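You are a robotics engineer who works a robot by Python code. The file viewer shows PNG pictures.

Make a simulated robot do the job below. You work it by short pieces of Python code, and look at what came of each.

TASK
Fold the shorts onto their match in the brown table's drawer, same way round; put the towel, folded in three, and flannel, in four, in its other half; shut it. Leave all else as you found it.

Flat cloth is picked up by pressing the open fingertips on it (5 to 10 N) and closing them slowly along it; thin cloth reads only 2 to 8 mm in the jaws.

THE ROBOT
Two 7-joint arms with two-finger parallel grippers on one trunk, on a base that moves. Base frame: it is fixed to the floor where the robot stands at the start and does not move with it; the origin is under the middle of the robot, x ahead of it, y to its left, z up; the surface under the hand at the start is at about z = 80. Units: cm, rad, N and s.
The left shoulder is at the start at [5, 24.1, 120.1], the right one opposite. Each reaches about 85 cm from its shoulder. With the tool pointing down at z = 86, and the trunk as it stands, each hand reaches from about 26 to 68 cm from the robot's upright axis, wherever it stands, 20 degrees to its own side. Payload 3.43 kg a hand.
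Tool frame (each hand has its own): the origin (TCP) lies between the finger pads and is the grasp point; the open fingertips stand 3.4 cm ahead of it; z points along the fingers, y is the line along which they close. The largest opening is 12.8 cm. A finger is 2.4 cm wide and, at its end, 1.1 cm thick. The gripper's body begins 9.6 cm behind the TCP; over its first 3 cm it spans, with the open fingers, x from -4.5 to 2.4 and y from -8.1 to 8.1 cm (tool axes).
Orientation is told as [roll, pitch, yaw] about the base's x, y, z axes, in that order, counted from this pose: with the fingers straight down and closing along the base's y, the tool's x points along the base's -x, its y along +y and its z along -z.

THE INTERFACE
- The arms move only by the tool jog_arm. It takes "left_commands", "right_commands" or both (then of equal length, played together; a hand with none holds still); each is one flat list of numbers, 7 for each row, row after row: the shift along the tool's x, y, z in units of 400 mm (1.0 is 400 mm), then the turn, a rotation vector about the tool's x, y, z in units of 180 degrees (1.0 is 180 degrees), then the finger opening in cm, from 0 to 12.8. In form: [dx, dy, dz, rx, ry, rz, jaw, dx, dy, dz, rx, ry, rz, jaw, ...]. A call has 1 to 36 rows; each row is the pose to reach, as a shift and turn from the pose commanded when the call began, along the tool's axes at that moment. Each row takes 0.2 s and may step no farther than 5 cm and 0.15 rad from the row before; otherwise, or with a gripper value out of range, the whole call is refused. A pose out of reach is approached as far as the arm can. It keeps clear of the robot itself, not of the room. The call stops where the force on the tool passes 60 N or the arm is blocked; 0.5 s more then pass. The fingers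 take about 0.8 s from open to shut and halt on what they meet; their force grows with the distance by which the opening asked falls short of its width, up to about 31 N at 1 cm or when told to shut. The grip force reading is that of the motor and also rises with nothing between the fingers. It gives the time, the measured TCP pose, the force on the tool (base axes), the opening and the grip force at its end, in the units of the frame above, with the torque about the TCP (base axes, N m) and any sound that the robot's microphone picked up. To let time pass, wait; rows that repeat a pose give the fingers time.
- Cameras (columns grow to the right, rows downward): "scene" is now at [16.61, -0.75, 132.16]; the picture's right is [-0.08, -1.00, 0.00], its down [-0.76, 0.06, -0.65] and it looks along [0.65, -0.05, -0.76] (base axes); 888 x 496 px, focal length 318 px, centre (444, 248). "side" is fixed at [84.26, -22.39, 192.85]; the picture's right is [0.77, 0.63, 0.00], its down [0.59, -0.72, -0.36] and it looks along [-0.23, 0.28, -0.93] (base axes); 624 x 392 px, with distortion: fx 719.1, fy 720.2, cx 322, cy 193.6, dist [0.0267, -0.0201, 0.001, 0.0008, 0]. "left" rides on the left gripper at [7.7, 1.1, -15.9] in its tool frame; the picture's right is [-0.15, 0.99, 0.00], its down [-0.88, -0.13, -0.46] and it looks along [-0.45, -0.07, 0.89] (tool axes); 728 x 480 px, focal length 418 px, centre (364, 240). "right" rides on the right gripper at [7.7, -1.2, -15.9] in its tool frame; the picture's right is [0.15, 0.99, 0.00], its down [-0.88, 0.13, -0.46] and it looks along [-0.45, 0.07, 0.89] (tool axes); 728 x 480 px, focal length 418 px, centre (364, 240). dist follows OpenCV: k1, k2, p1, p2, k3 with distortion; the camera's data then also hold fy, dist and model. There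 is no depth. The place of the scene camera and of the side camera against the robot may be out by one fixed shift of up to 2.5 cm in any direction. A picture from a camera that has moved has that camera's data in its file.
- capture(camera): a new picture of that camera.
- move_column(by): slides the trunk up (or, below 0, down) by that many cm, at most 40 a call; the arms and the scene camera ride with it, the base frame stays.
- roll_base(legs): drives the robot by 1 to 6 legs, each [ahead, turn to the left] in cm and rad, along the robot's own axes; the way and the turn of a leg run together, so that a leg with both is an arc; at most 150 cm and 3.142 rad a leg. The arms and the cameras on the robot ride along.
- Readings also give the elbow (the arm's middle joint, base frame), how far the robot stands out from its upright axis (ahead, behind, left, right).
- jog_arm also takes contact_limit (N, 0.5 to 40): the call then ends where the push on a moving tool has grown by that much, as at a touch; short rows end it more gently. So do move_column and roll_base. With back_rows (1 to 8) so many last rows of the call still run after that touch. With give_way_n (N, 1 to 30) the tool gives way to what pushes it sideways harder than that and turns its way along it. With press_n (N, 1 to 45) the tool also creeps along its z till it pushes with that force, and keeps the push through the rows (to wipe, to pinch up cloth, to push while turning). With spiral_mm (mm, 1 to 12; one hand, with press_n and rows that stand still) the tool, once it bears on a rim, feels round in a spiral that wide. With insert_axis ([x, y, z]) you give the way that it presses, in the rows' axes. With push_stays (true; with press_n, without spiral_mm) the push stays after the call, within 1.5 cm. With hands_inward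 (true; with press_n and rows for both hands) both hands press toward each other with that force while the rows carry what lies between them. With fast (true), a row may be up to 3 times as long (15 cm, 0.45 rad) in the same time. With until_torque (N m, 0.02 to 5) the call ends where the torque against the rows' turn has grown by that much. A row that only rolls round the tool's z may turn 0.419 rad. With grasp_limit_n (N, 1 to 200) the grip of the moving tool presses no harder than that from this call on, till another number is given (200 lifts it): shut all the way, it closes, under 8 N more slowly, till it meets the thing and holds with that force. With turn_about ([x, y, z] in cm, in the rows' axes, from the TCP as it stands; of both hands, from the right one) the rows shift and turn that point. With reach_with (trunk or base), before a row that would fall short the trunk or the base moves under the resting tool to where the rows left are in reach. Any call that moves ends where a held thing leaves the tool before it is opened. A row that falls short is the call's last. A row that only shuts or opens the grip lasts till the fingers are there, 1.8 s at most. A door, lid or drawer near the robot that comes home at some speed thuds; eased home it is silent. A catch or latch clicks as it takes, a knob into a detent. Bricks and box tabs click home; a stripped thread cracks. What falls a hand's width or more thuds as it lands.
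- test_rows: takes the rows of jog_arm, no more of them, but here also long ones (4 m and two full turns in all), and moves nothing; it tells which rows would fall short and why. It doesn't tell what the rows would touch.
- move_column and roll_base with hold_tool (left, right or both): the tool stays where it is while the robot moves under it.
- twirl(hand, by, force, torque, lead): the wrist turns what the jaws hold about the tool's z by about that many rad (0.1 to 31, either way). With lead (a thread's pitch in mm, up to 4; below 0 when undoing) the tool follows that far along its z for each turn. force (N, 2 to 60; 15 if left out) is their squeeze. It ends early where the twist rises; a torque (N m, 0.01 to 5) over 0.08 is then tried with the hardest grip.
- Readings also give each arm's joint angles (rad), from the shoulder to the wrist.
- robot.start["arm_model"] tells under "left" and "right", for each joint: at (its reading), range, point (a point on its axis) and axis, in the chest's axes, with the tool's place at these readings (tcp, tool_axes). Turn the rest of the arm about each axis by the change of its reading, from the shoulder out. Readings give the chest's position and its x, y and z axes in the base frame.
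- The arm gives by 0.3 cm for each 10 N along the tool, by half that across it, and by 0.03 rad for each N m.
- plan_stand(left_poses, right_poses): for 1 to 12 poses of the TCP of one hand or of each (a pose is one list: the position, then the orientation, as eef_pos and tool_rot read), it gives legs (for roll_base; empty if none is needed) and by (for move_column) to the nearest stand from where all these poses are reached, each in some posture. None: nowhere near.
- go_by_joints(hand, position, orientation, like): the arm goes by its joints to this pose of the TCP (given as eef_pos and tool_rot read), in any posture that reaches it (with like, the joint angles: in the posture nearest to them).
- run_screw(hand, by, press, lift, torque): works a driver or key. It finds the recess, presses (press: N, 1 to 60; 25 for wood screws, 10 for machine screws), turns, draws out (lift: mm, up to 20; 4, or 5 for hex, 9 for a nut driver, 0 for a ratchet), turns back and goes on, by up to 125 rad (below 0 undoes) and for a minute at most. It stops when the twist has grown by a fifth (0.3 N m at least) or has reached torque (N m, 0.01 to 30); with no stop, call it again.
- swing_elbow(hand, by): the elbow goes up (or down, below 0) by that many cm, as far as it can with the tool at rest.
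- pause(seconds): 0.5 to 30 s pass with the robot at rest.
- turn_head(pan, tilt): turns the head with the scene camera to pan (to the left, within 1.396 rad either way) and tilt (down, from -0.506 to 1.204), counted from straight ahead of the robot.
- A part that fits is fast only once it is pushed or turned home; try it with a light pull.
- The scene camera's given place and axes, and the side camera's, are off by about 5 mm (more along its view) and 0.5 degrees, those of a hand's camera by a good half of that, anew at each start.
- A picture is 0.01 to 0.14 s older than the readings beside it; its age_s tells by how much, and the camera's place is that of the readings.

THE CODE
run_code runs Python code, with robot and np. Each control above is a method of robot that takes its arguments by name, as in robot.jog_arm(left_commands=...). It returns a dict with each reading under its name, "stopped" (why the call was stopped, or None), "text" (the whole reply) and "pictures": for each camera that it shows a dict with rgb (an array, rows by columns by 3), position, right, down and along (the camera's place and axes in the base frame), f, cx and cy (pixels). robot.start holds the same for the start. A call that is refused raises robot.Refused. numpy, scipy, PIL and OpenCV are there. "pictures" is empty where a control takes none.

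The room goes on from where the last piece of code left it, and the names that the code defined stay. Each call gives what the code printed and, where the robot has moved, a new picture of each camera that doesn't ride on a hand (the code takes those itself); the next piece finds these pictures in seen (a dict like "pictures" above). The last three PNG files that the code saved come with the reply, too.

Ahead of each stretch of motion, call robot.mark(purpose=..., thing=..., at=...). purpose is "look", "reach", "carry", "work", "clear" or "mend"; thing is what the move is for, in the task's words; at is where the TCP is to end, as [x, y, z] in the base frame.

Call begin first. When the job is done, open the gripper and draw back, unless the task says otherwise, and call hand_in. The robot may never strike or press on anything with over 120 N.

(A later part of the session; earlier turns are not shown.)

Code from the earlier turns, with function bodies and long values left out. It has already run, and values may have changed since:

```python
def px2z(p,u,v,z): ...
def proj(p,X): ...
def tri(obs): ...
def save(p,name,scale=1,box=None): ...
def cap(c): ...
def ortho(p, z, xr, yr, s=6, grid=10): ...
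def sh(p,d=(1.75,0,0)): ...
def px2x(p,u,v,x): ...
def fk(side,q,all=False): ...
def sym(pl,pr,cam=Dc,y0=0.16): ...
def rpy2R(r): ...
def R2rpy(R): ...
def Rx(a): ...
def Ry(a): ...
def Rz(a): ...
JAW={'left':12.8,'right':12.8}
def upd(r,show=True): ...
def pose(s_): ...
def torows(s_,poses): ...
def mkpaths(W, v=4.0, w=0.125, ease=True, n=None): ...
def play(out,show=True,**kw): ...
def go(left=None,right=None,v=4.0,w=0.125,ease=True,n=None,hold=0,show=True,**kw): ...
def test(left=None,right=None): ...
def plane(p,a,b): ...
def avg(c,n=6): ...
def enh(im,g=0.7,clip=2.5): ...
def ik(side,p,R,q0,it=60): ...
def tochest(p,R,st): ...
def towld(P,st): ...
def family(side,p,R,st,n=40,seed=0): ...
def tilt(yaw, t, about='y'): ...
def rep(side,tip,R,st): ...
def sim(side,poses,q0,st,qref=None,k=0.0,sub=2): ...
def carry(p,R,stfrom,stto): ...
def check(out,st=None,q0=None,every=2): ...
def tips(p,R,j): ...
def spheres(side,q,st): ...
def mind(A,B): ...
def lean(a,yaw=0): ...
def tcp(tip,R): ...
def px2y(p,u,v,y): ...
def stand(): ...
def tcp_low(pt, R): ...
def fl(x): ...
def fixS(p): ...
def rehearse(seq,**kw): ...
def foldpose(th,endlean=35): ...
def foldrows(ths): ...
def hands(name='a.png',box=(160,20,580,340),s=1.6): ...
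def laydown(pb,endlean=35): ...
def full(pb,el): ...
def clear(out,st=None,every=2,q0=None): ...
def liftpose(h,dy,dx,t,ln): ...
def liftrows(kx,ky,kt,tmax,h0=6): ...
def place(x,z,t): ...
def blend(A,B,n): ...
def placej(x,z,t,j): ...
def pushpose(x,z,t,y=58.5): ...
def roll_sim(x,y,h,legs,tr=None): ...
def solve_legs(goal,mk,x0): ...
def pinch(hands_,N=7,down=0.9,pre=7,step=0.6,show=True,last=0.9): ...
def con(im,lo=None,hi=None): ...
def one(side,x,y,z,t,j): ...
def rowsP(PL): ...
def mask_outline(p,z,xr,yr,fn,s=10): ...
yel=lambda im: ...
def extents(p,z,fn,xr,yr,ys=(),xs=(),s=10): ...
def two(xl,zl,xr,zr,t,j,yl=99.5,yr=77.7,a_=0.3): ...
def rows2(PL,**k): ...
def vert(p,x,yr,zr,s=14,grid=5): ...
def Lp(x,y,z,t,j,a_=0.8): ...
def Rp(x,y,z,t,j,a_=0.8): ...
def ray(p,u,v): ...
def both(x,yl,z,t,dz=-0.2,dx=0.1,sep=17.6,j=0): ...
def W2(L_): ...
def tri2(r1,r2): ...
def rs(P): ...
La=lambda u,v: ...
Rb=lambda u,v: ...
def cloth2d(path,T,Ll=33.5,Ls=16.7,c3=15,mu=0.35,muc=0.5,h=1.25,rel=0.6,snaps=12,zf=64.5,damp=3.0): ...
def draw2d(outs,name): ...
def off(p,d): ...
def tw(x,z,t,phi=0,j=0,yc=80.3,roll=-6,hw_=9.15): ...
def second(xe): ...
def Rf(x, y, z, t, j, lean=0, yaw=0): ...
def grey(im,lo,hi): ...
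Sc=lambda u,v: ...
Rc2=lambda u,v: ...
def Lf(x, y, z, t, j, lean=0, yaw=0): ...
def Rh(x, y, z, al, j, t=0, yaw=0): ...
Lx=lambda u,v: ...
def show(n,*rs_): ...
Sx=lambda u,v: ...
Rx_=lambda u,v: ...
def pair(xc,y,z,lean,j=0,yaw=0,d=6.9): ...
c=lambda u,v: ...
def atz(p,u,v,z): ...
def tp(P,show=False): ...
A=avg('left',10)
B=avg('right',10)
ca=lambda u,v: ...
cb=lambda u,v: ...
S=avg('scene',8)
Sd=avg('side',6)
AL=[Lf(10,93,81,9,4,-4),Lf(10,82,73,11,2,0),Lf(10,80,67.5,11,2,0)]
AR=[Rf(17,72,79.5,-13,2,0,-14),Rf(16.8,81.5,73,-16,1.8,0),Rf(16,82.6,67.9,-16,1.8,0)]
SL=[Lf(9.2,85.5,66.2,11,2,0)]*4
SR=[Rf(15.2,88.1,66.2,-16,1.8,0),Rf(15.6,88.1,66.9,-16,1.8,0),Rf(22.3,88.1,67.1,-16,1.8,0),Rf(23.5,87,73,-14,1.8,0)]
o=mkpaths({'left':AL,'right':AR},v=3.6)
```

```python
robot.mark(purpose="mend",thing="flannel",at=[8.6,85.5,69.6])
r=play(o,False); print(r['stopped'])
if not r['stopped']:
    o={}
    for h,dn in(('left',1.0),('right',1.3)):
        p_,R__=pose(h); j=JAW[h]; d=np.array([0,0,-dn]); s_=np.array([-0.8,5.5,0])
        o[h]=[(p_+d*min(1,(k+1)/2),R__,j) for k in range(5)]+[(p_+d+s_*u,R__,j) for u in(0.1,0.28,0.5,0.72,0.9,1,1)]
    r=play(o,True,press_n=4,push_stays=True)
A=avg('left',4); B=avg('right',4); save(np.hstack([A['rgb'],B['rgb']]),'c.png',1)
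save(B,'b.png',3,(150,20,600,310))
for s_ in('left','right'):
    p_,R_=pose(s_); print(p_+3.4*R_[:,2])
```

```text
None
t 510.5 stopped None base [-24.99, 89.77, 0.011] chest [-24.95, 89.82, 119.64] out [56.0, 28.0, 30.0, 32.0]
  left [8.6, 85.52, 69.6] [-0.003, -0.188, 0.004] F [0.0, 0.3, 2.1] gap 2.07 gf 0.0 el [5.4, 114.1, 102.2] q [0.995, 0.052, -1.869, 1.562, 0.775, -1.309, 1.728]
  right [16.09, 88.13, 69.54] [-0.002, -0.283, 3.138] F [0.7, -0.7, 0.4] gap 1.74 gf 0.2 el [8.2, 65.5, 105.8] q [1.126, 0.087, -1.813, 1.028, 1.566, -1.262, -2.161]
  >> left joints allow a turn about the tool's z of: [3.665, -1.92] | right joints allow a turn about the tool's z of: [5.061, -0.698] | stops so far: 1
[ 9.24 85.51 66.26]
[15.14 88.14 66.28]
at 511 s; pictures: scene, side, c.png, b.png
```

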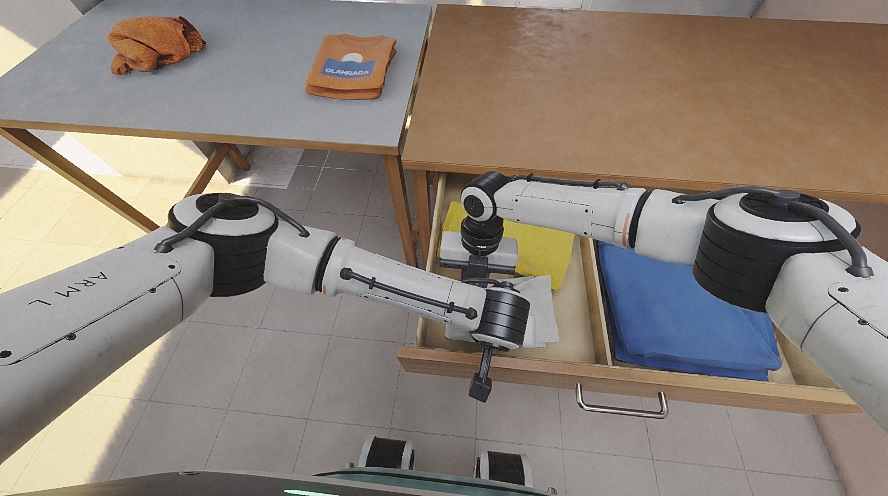

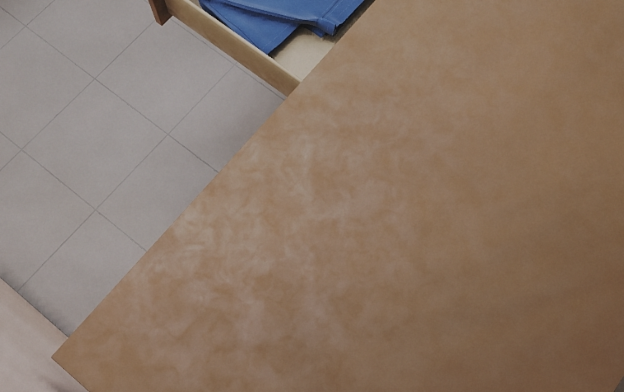

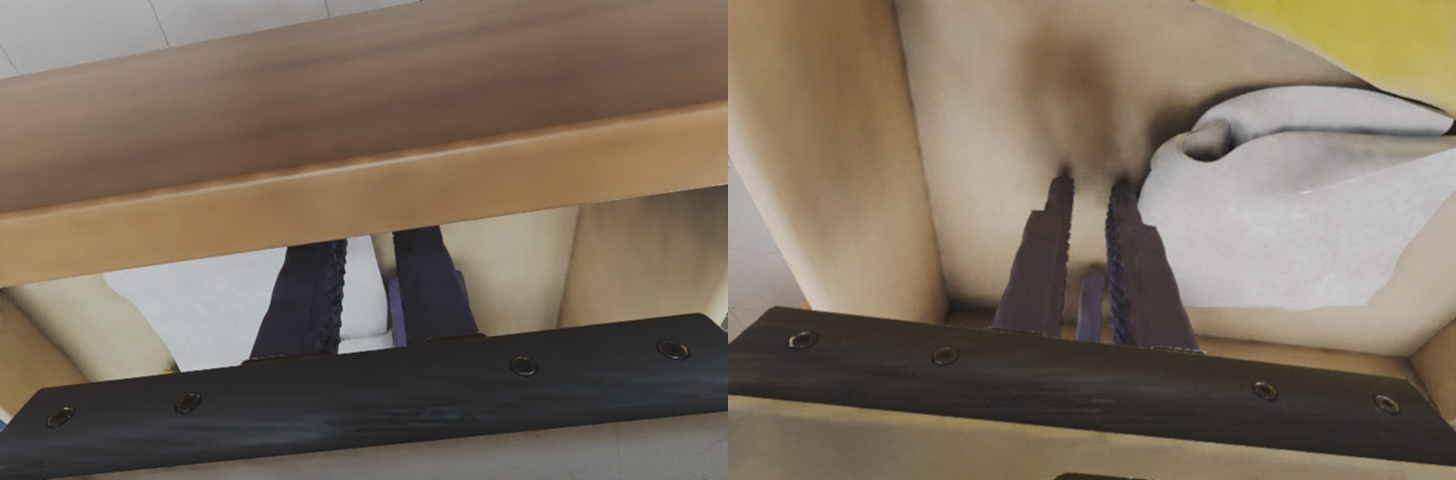

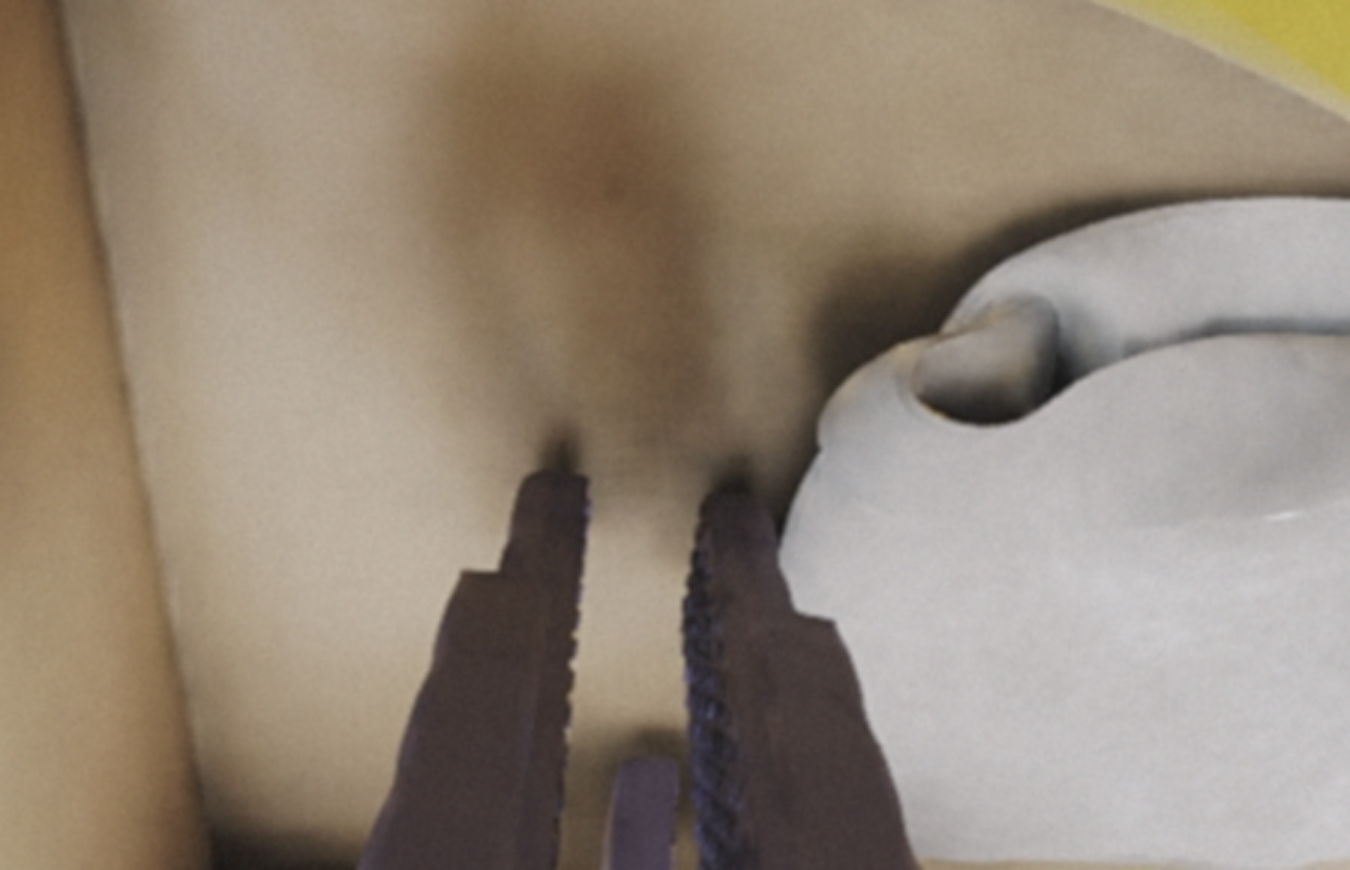

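```python
save(ortho(B,67,(3,28),(66,94),26,5),'a.png')
AL=[Lf(9.4,85.3,68.4,11,2,0),Lf(9.9,80.5,68.2,11,2,0),Lf(10,79.5,66.9,11,2,0)]
AR=[Rf(15.2,88,68.8,-16,1.8,0),Rf(15.6,83,68.8,-16,1.8,0),Rf(15.8,82,67.0,-16,1.8,0)]
robot.mark(purpose="mend",thing="flannel",at=[8.6,85,69.4])
r=go(left=AL,right=AR,v=2.0,show=False); print(r['stopped'])
o={}
for h in('left','right'):
    p_,R__=pose(h); j=JAW[h]; d=np.array([0,0,-0.7])
    o[h]=[(p_+d*min(1,(k+1)/2),R__,j) for k in range(6)]
r=play(o,True,press_n=7,push_stays=True)
for s_ in('left','right'):
    p_,R_=pose(s_); print(p_+3.4*R_[:,2])
A=avg('left',4); B=avg('right',4); save(np.hstack([A['rgb'],B['rgb']]),'c.png',1)
save(B,'b.png',3,(150,20,600,310))
```

```text
None
t 513.7 stopped None base [-24.99, 89.77, 0.011] chest [-25.02, 89.83, 119.6] out [56.0, 28.0, 30.0, 37.0]
  left [9.35, 79.44, 69.32] [-0.002, -0.196, -0.005] F [-0.7, 0.5, 5.5] gap 2.0 gf 0.1 el [4.4, 108.1, 101.8] q [0.963, -0.143, -1.845, 1.323, 0.806, -1.302, 1.667]
  right [16.68, 82.01, 69.4] [-0.004, -0.276, -3.14] F [0.3, -2.5, 8.0] gap 1.74 gf 0.2 el [8.0, 60.3, 106.4] q [1.141, 0.255, -1.822, 1.152, 1.555, -1.241, -2.21]
  >> left joints allow a turn about the tool's z of: [2.443, -1.745] | right joints allow a turn about the tool's z of: [5.236, -0.698] | stops so far: 1
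[10.01 79.43 65.99]
[15.75 82.02 66.13]
at 514 s; pictures: scene, side, a.png, c.png, b.png
```

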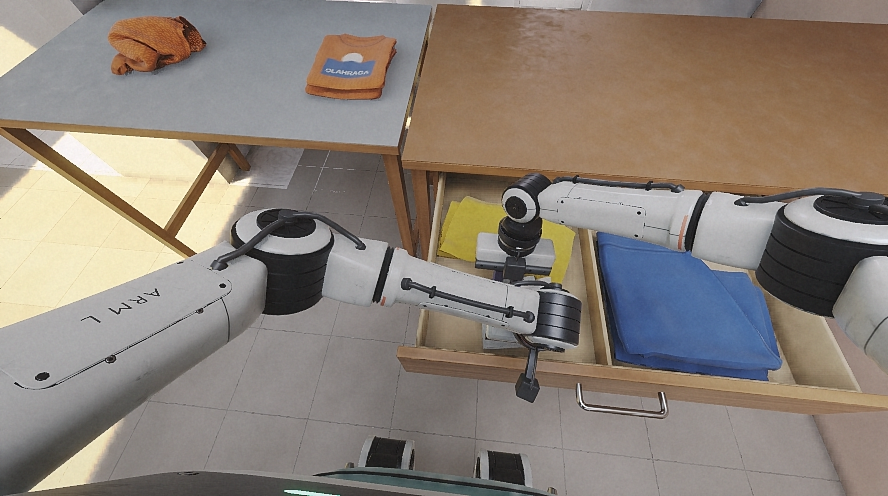

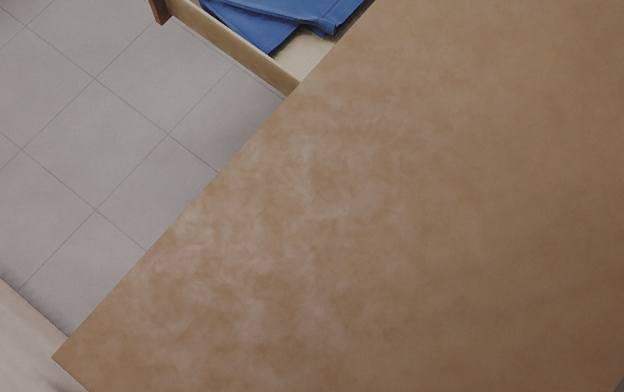

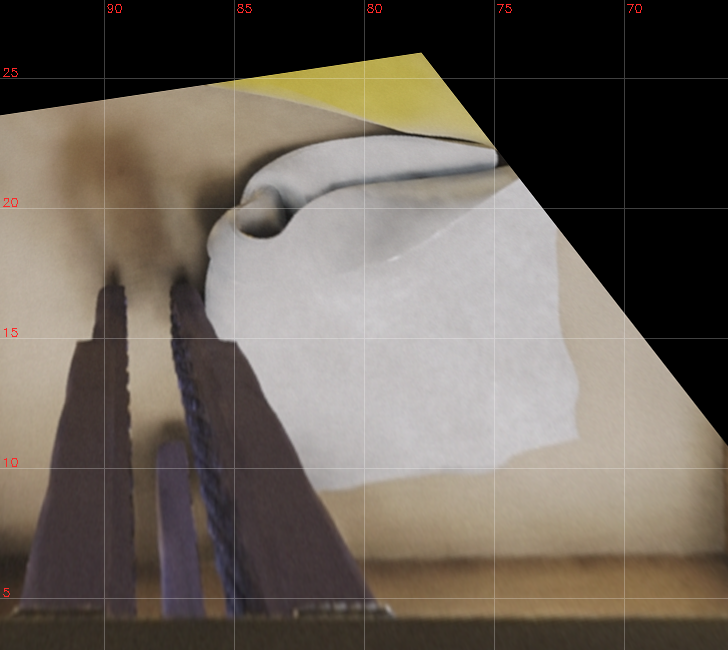

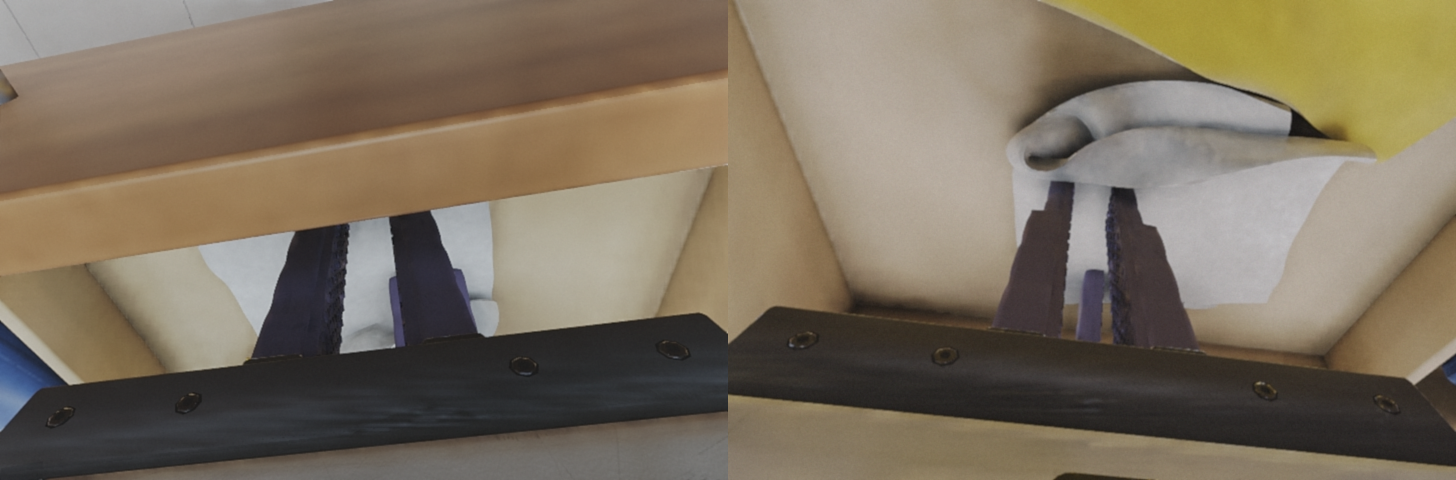

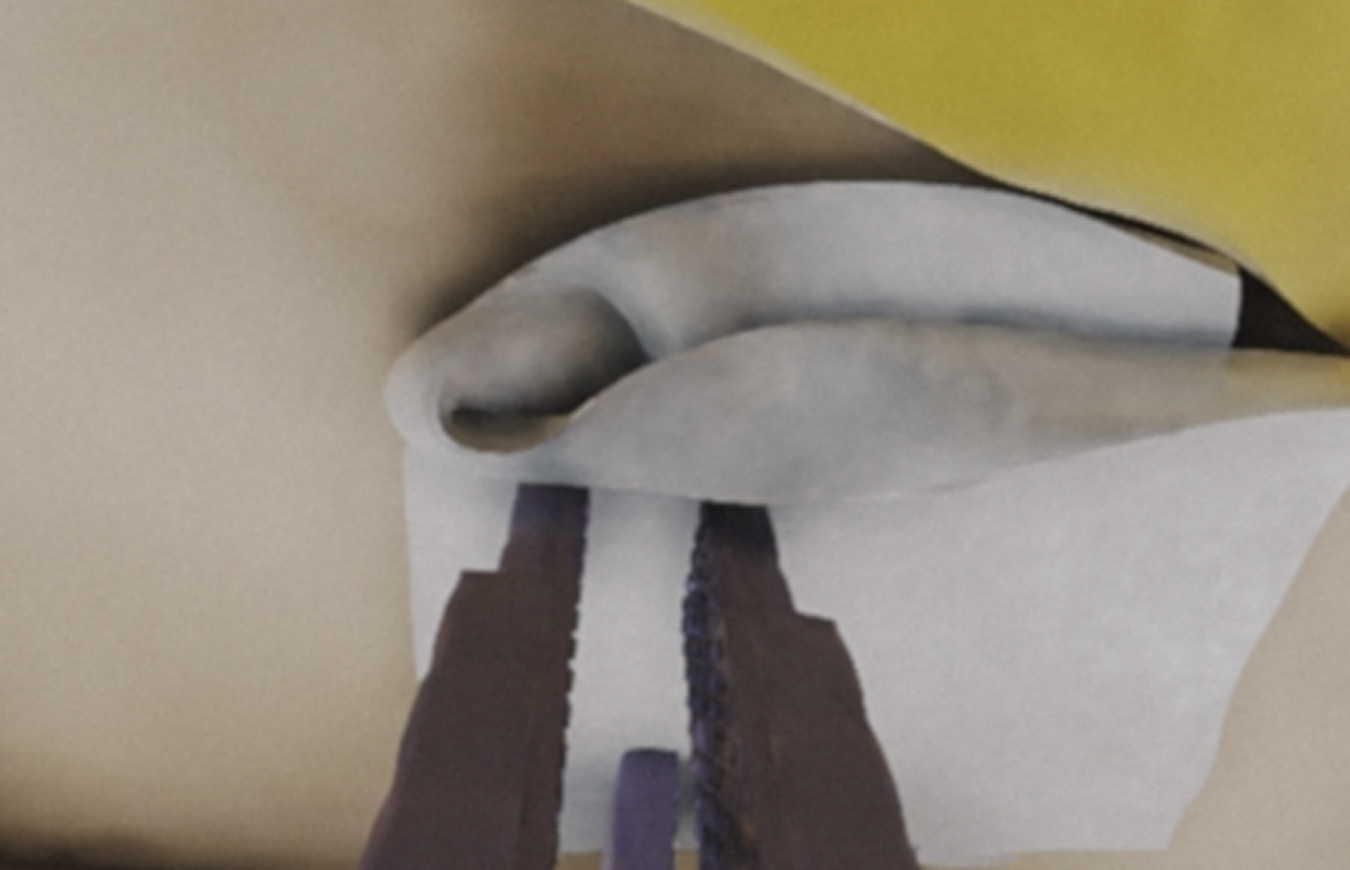

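```python
o={}
for h in('left','right'):
    p_,R__=pose(h); j=JAW[h]; s_=np.array([-0.6,5.4,0])
    o[h]=[(p_+s_*u,R__,j) for u in(0.06,0.18,0.34,0.5,0.66,0.82,0.94,1,1)]
r=play(o,True,press_n=7,push_stays=True)
for s_ in('left','right'):
    p_,R_=pose(s_); print(p_+3.4*R_[:,2])
A=avg('left',4); B=avg('right',4); save(np.hstack([A['rgb'],B['rgb']]),'c.png',1)
save(B,'b.png',2.5,(200,0,728,330)); save(ortho(B,67,(3,28),(66,94),26,5),'a.png')
```

```text
t 515.8 stopped None base [-24.99, 89.77, 0.011] chest [-25.0, 89.81, 119.59] out [56.0, 28.0, 30.0, 33.0]
  left [8.85, 84.7, 69.31] [-0.007, -0.197, -0.003] F [1.0, -1.3, 7.2] gap 1.96 gf 0.0 el [5.1, 113.5, 101.7] q [0.974, 0.031, -1.854, 1.529, 0.757, -1.311, 1.705]
  right [16.08, 87.37, 69.41] [-0.002, -0.276, -3.14] F [1.9, -3.3, 6.3] gap 1.74 gf 0.2 el [8.1, 64.7, 105.6] q [1.119, 0.112, -1.801, 1.054, 1.541, -1.265, -2.162]
  >> left joints allow a turn about the tool's z of: [3.665, -1.92] | right joints allow a turn about the tool's z of: [5.061, -0.698] | stops so far: 1
[ 9.52 84.67 65.98]
[15.15 87.38 66.14]
at 516 s; pictures: scene, side, c.png, b.png, a.png
```

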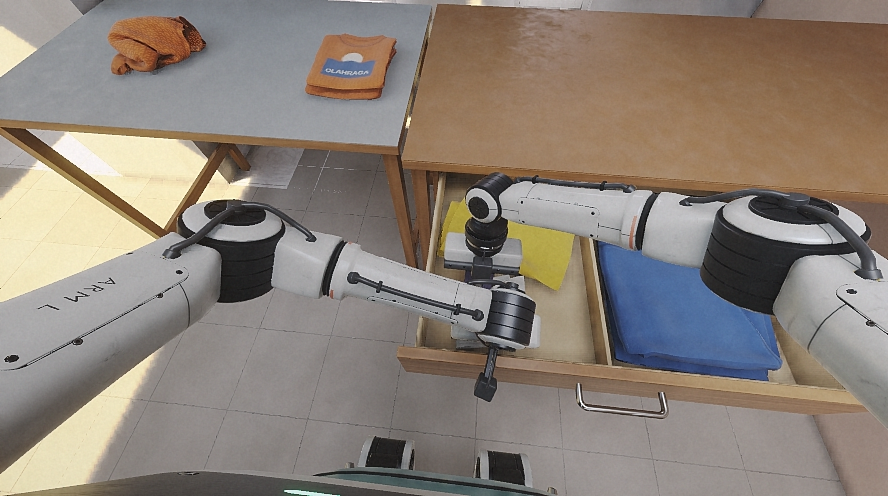

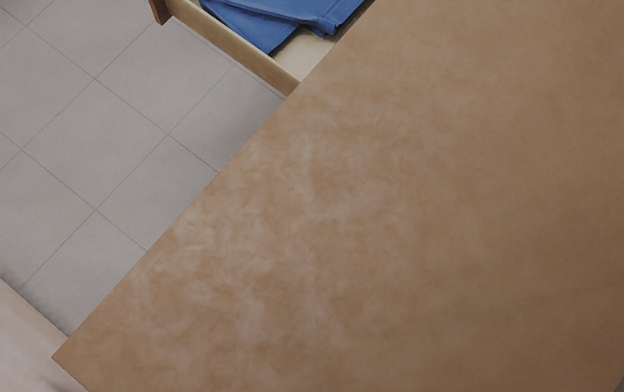

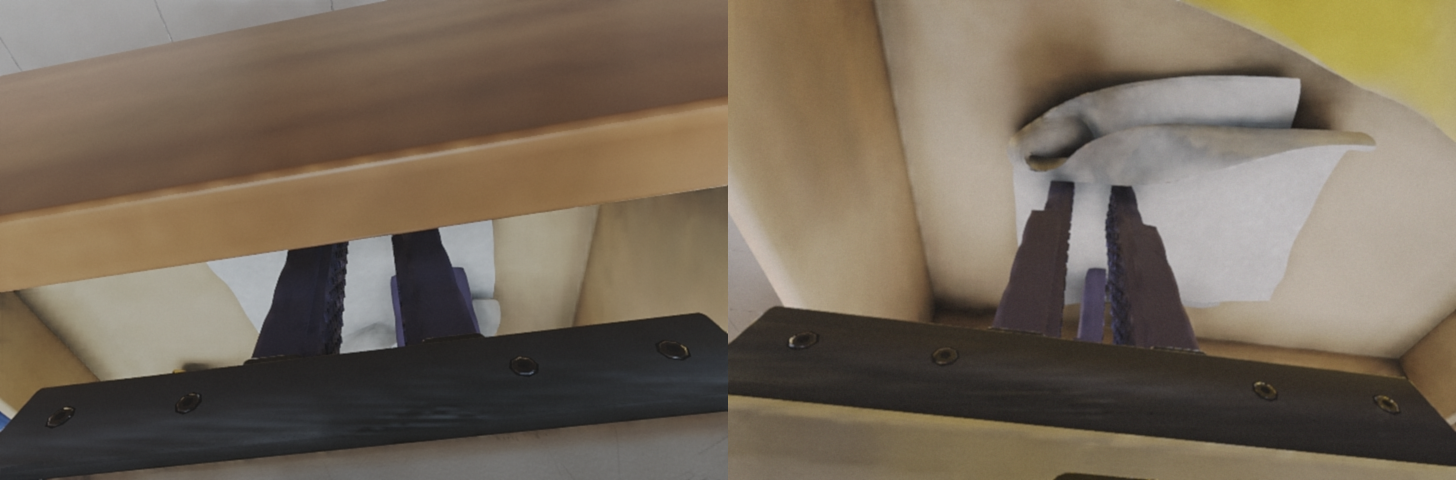

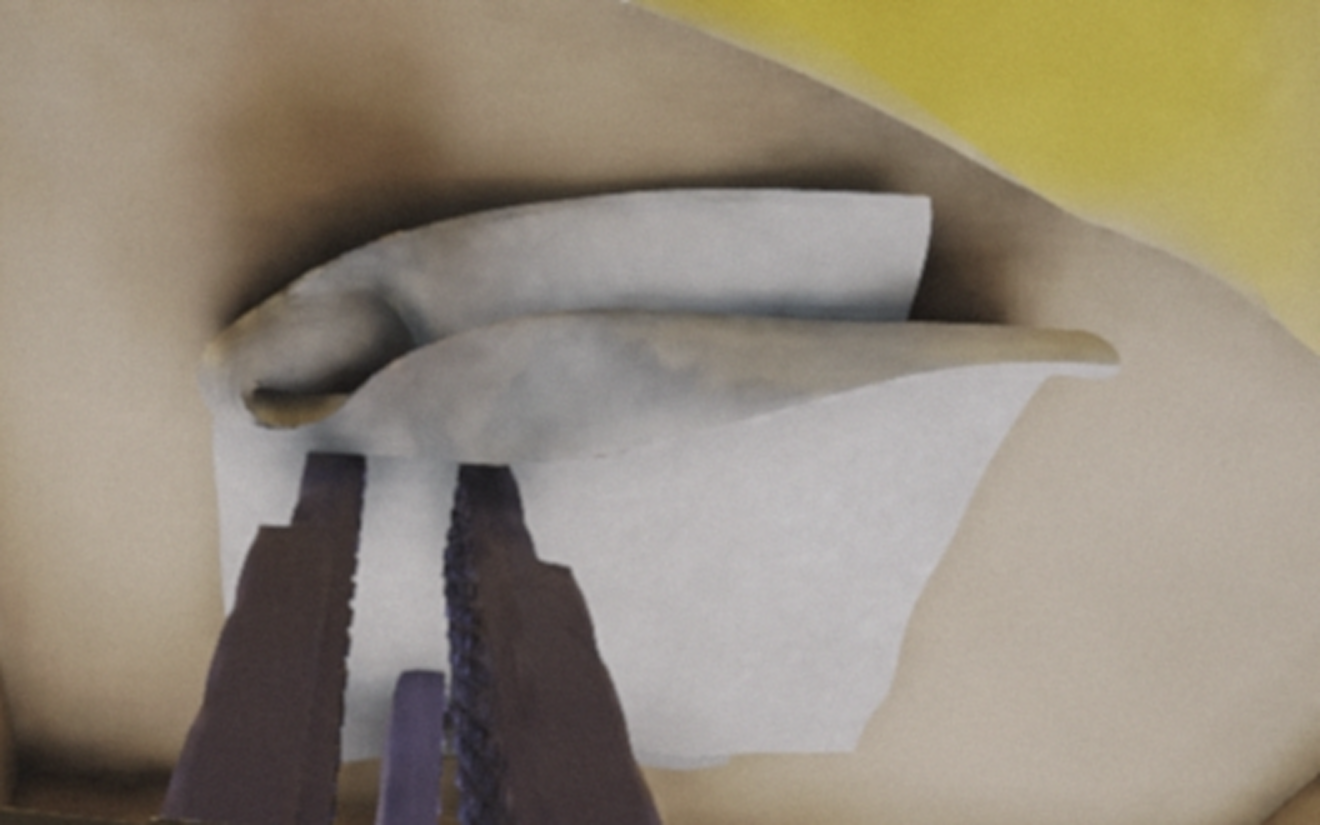

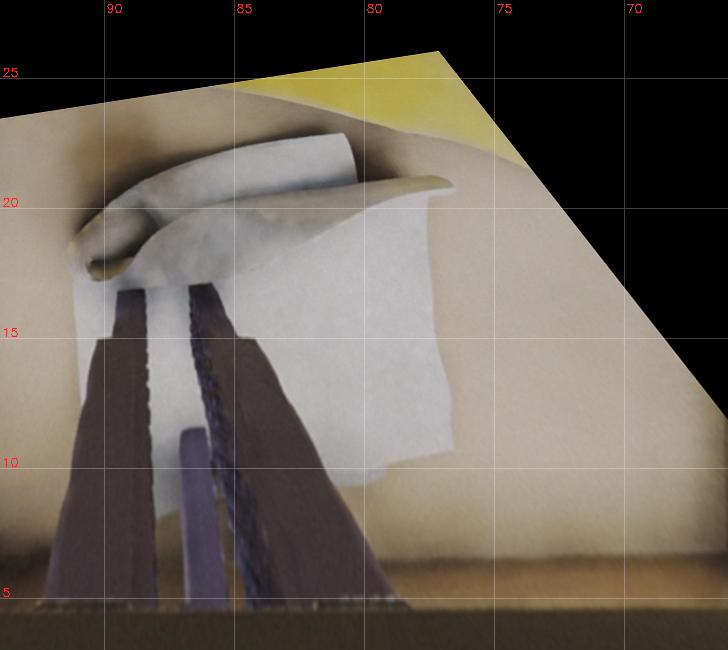

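```python
W=[Rf(15.6,87.4,66.7,-16,1.8,0),Rf(19,87.4,66.7,-14,1.8,0),Rf(22.2,87.4,66.7,-12,1.8,0),Rf(23.4,87,69,-12,1.8,0),Rf(23.4,86,74,-12,1.8,0)]
print(test(None,W))
robot.mark(purpose="mend",thing="flannel",at=[24,86,77.3])
r=go(right=W,v=1.3)
A=avg('left',4); B=avg('right',4); save(np.hstack([A['rgb'],B['rgb']]),'c.png',1)
save(B,'b.png',2.5,(200,60,728,380)); save(ortho(B,67,(3,28),(66,94),26,5),'a.png')
```

```text
every row is in reach
t 518.8 stopped None base [-24.99, 89.77, 0.011] chest [-24.98, 89.83, 119.58] out [62.0, 28.0, 30.0, 32.0]
  left [8.94, 84.82, 69.19] [-0.004, -0.199, -0.003] F [1.6, 2.3, 7.5] gap 1.96 gf 0.1 el [5.0, 113.5, 101.6] q [0.972, 0.033, -1.854, 1.525, 0.756, -1.311, 1.703]
  right [24.05, 86.04, 77.13] [-0.004, -0.206, 3.14] F [0.9, -0.3, -0.9] gap 1.74 gf 0.0 el [10.0, 64.8, 110.0] q [1.269, 0.112, -1.726, 0.96, 1.593, -1.374, -2.271]
  >> right joints allow a turn about the tool's z of: [5.236, -0.698] | stops so far: 1
at 519 s; pictures: scene, side, c.png, b.png, a.png
```

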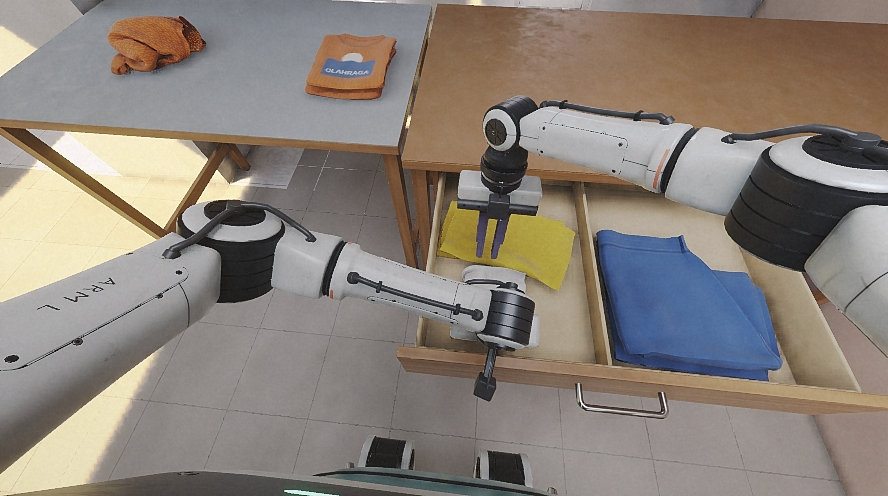

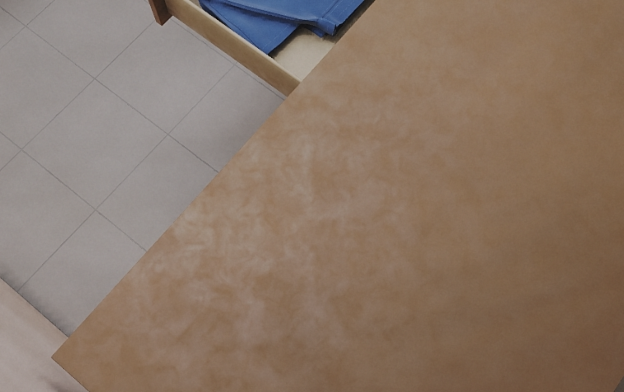

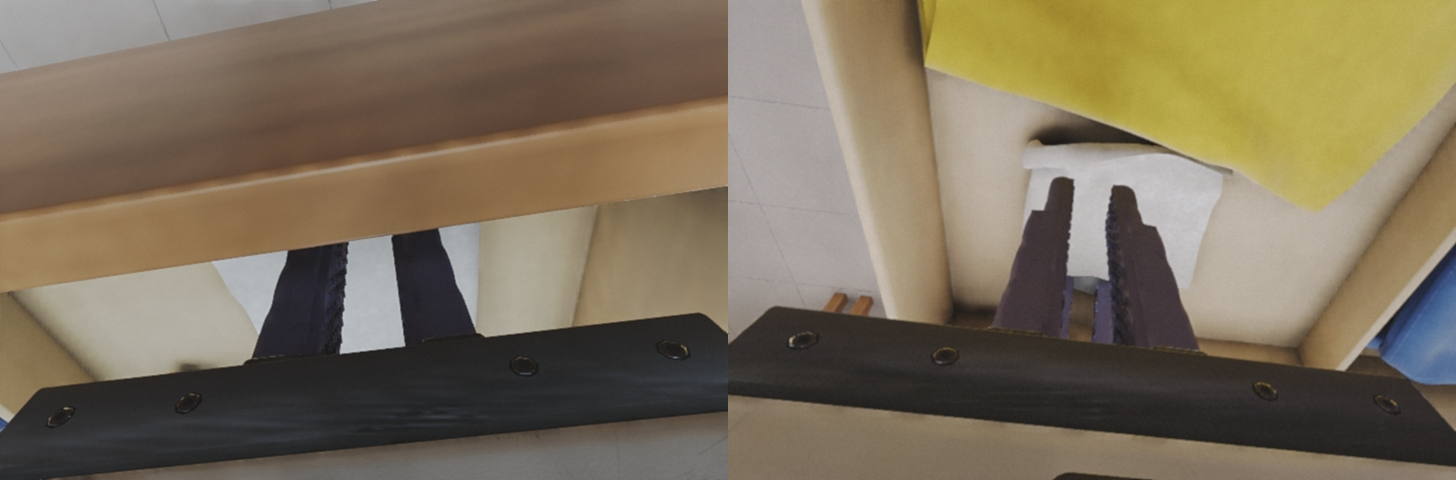

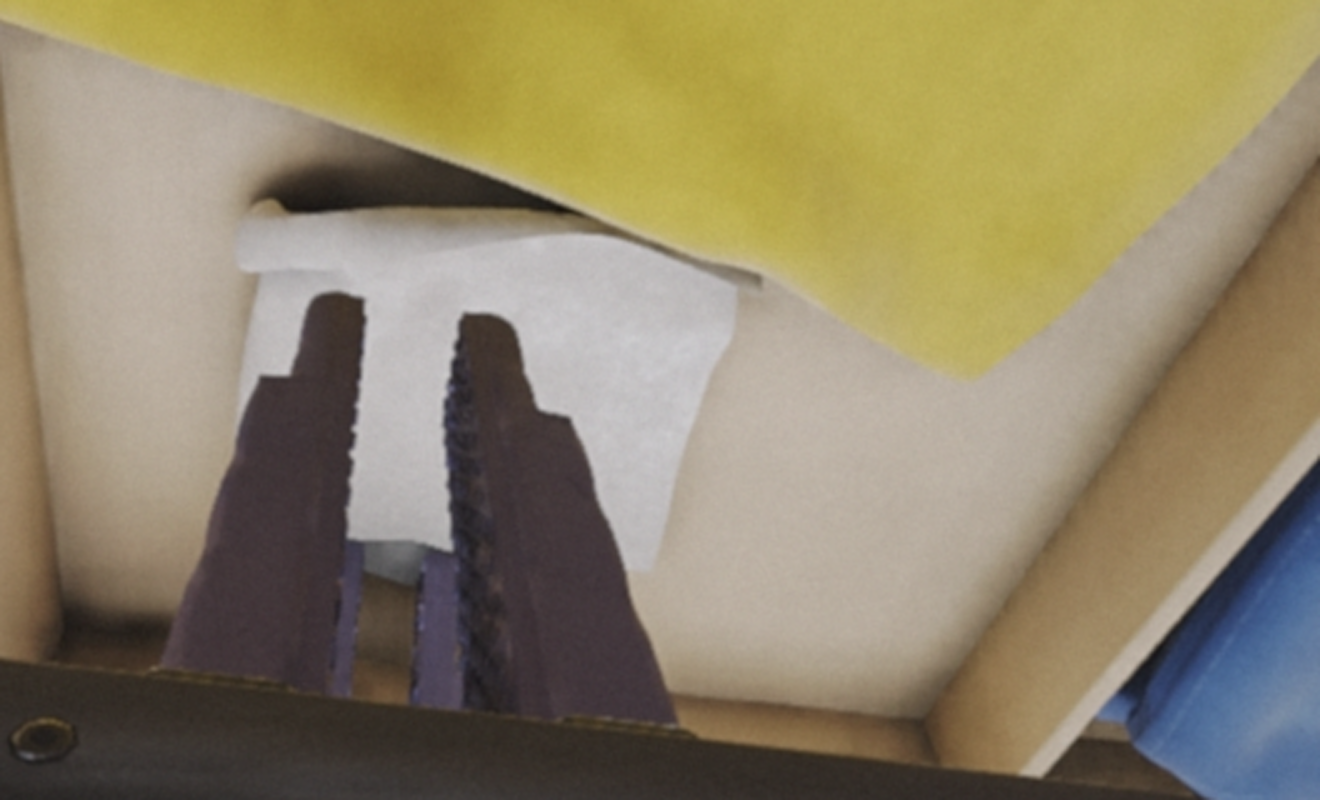

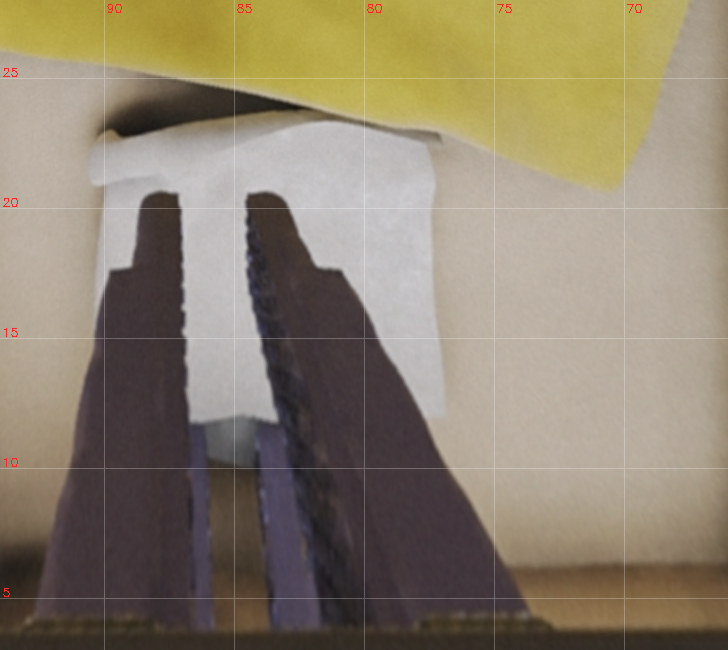

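```python
RL=[Lf(9.6,85,71,11,2,0),Lf(10,91,80,9,4,-4),Lf(11,104,85,6,8,-8)]
RR=[Rf(23,84,77,-12,1.8,0),Rf(19,75,81,-10,2,0,-12),Rf(11,64,82,-4,2,0,-35)]
print(test(RL,RR))
robot.mark(purpose="clear",thing="flannel",at=[11,64,85.4])
r=go(left=RL,right=RR,v=3.6)
S=avg('scene'); A=avg('left',8); B=avg('right',8)
save(S,'b.png',5,(410,170,640,380))
save(np.hstack([ortho(A,66.5,(3,28),(68,95),26,5),ortho(B,66.5,(3,28),(68,95),26,5)]),'c.png')
save(np.hstack([A['rgb'][40:290,70:320],B['rgb'][20:270,30:280]]),'a.png',3)
```

```text
every row is in reach
t 521.6 stopped None base [-24.99, 89.77, 0.011] chest [-24.95, 89.82, 119.54] out [46.0, 28.0, 52.0, 57.0]
  left [10.67, 104.44, 88.15] [-0.136, -0.101, 0.017] F [0.9, 0.5, 1.2] gap 8.07 gf 0.0 el [0.0, 136.5, 112.9] q [1.258, 0.86, -1.532, 2.232, 1.215, -1.386, 1.375]
  right [11.21, 63.94, 85.5] [0.007, -0.073, 2.532] F [1.1, 0.7, 0.4] gap 2.04 gf 0.0 el [-3.9, 39.1, 116.6] q [1.403, 1.11, -1.742, 2.091, 1.415, -1.333, -1.518]
  >> left joints allow a turn about the tool's z of: [4.538, -1.745] | right joints allow a turn about the tool's z of: [4.538, -1.396] | stops so far: 1
at 522 s; pictures: scene, side, b.png, c.png, a.png
```

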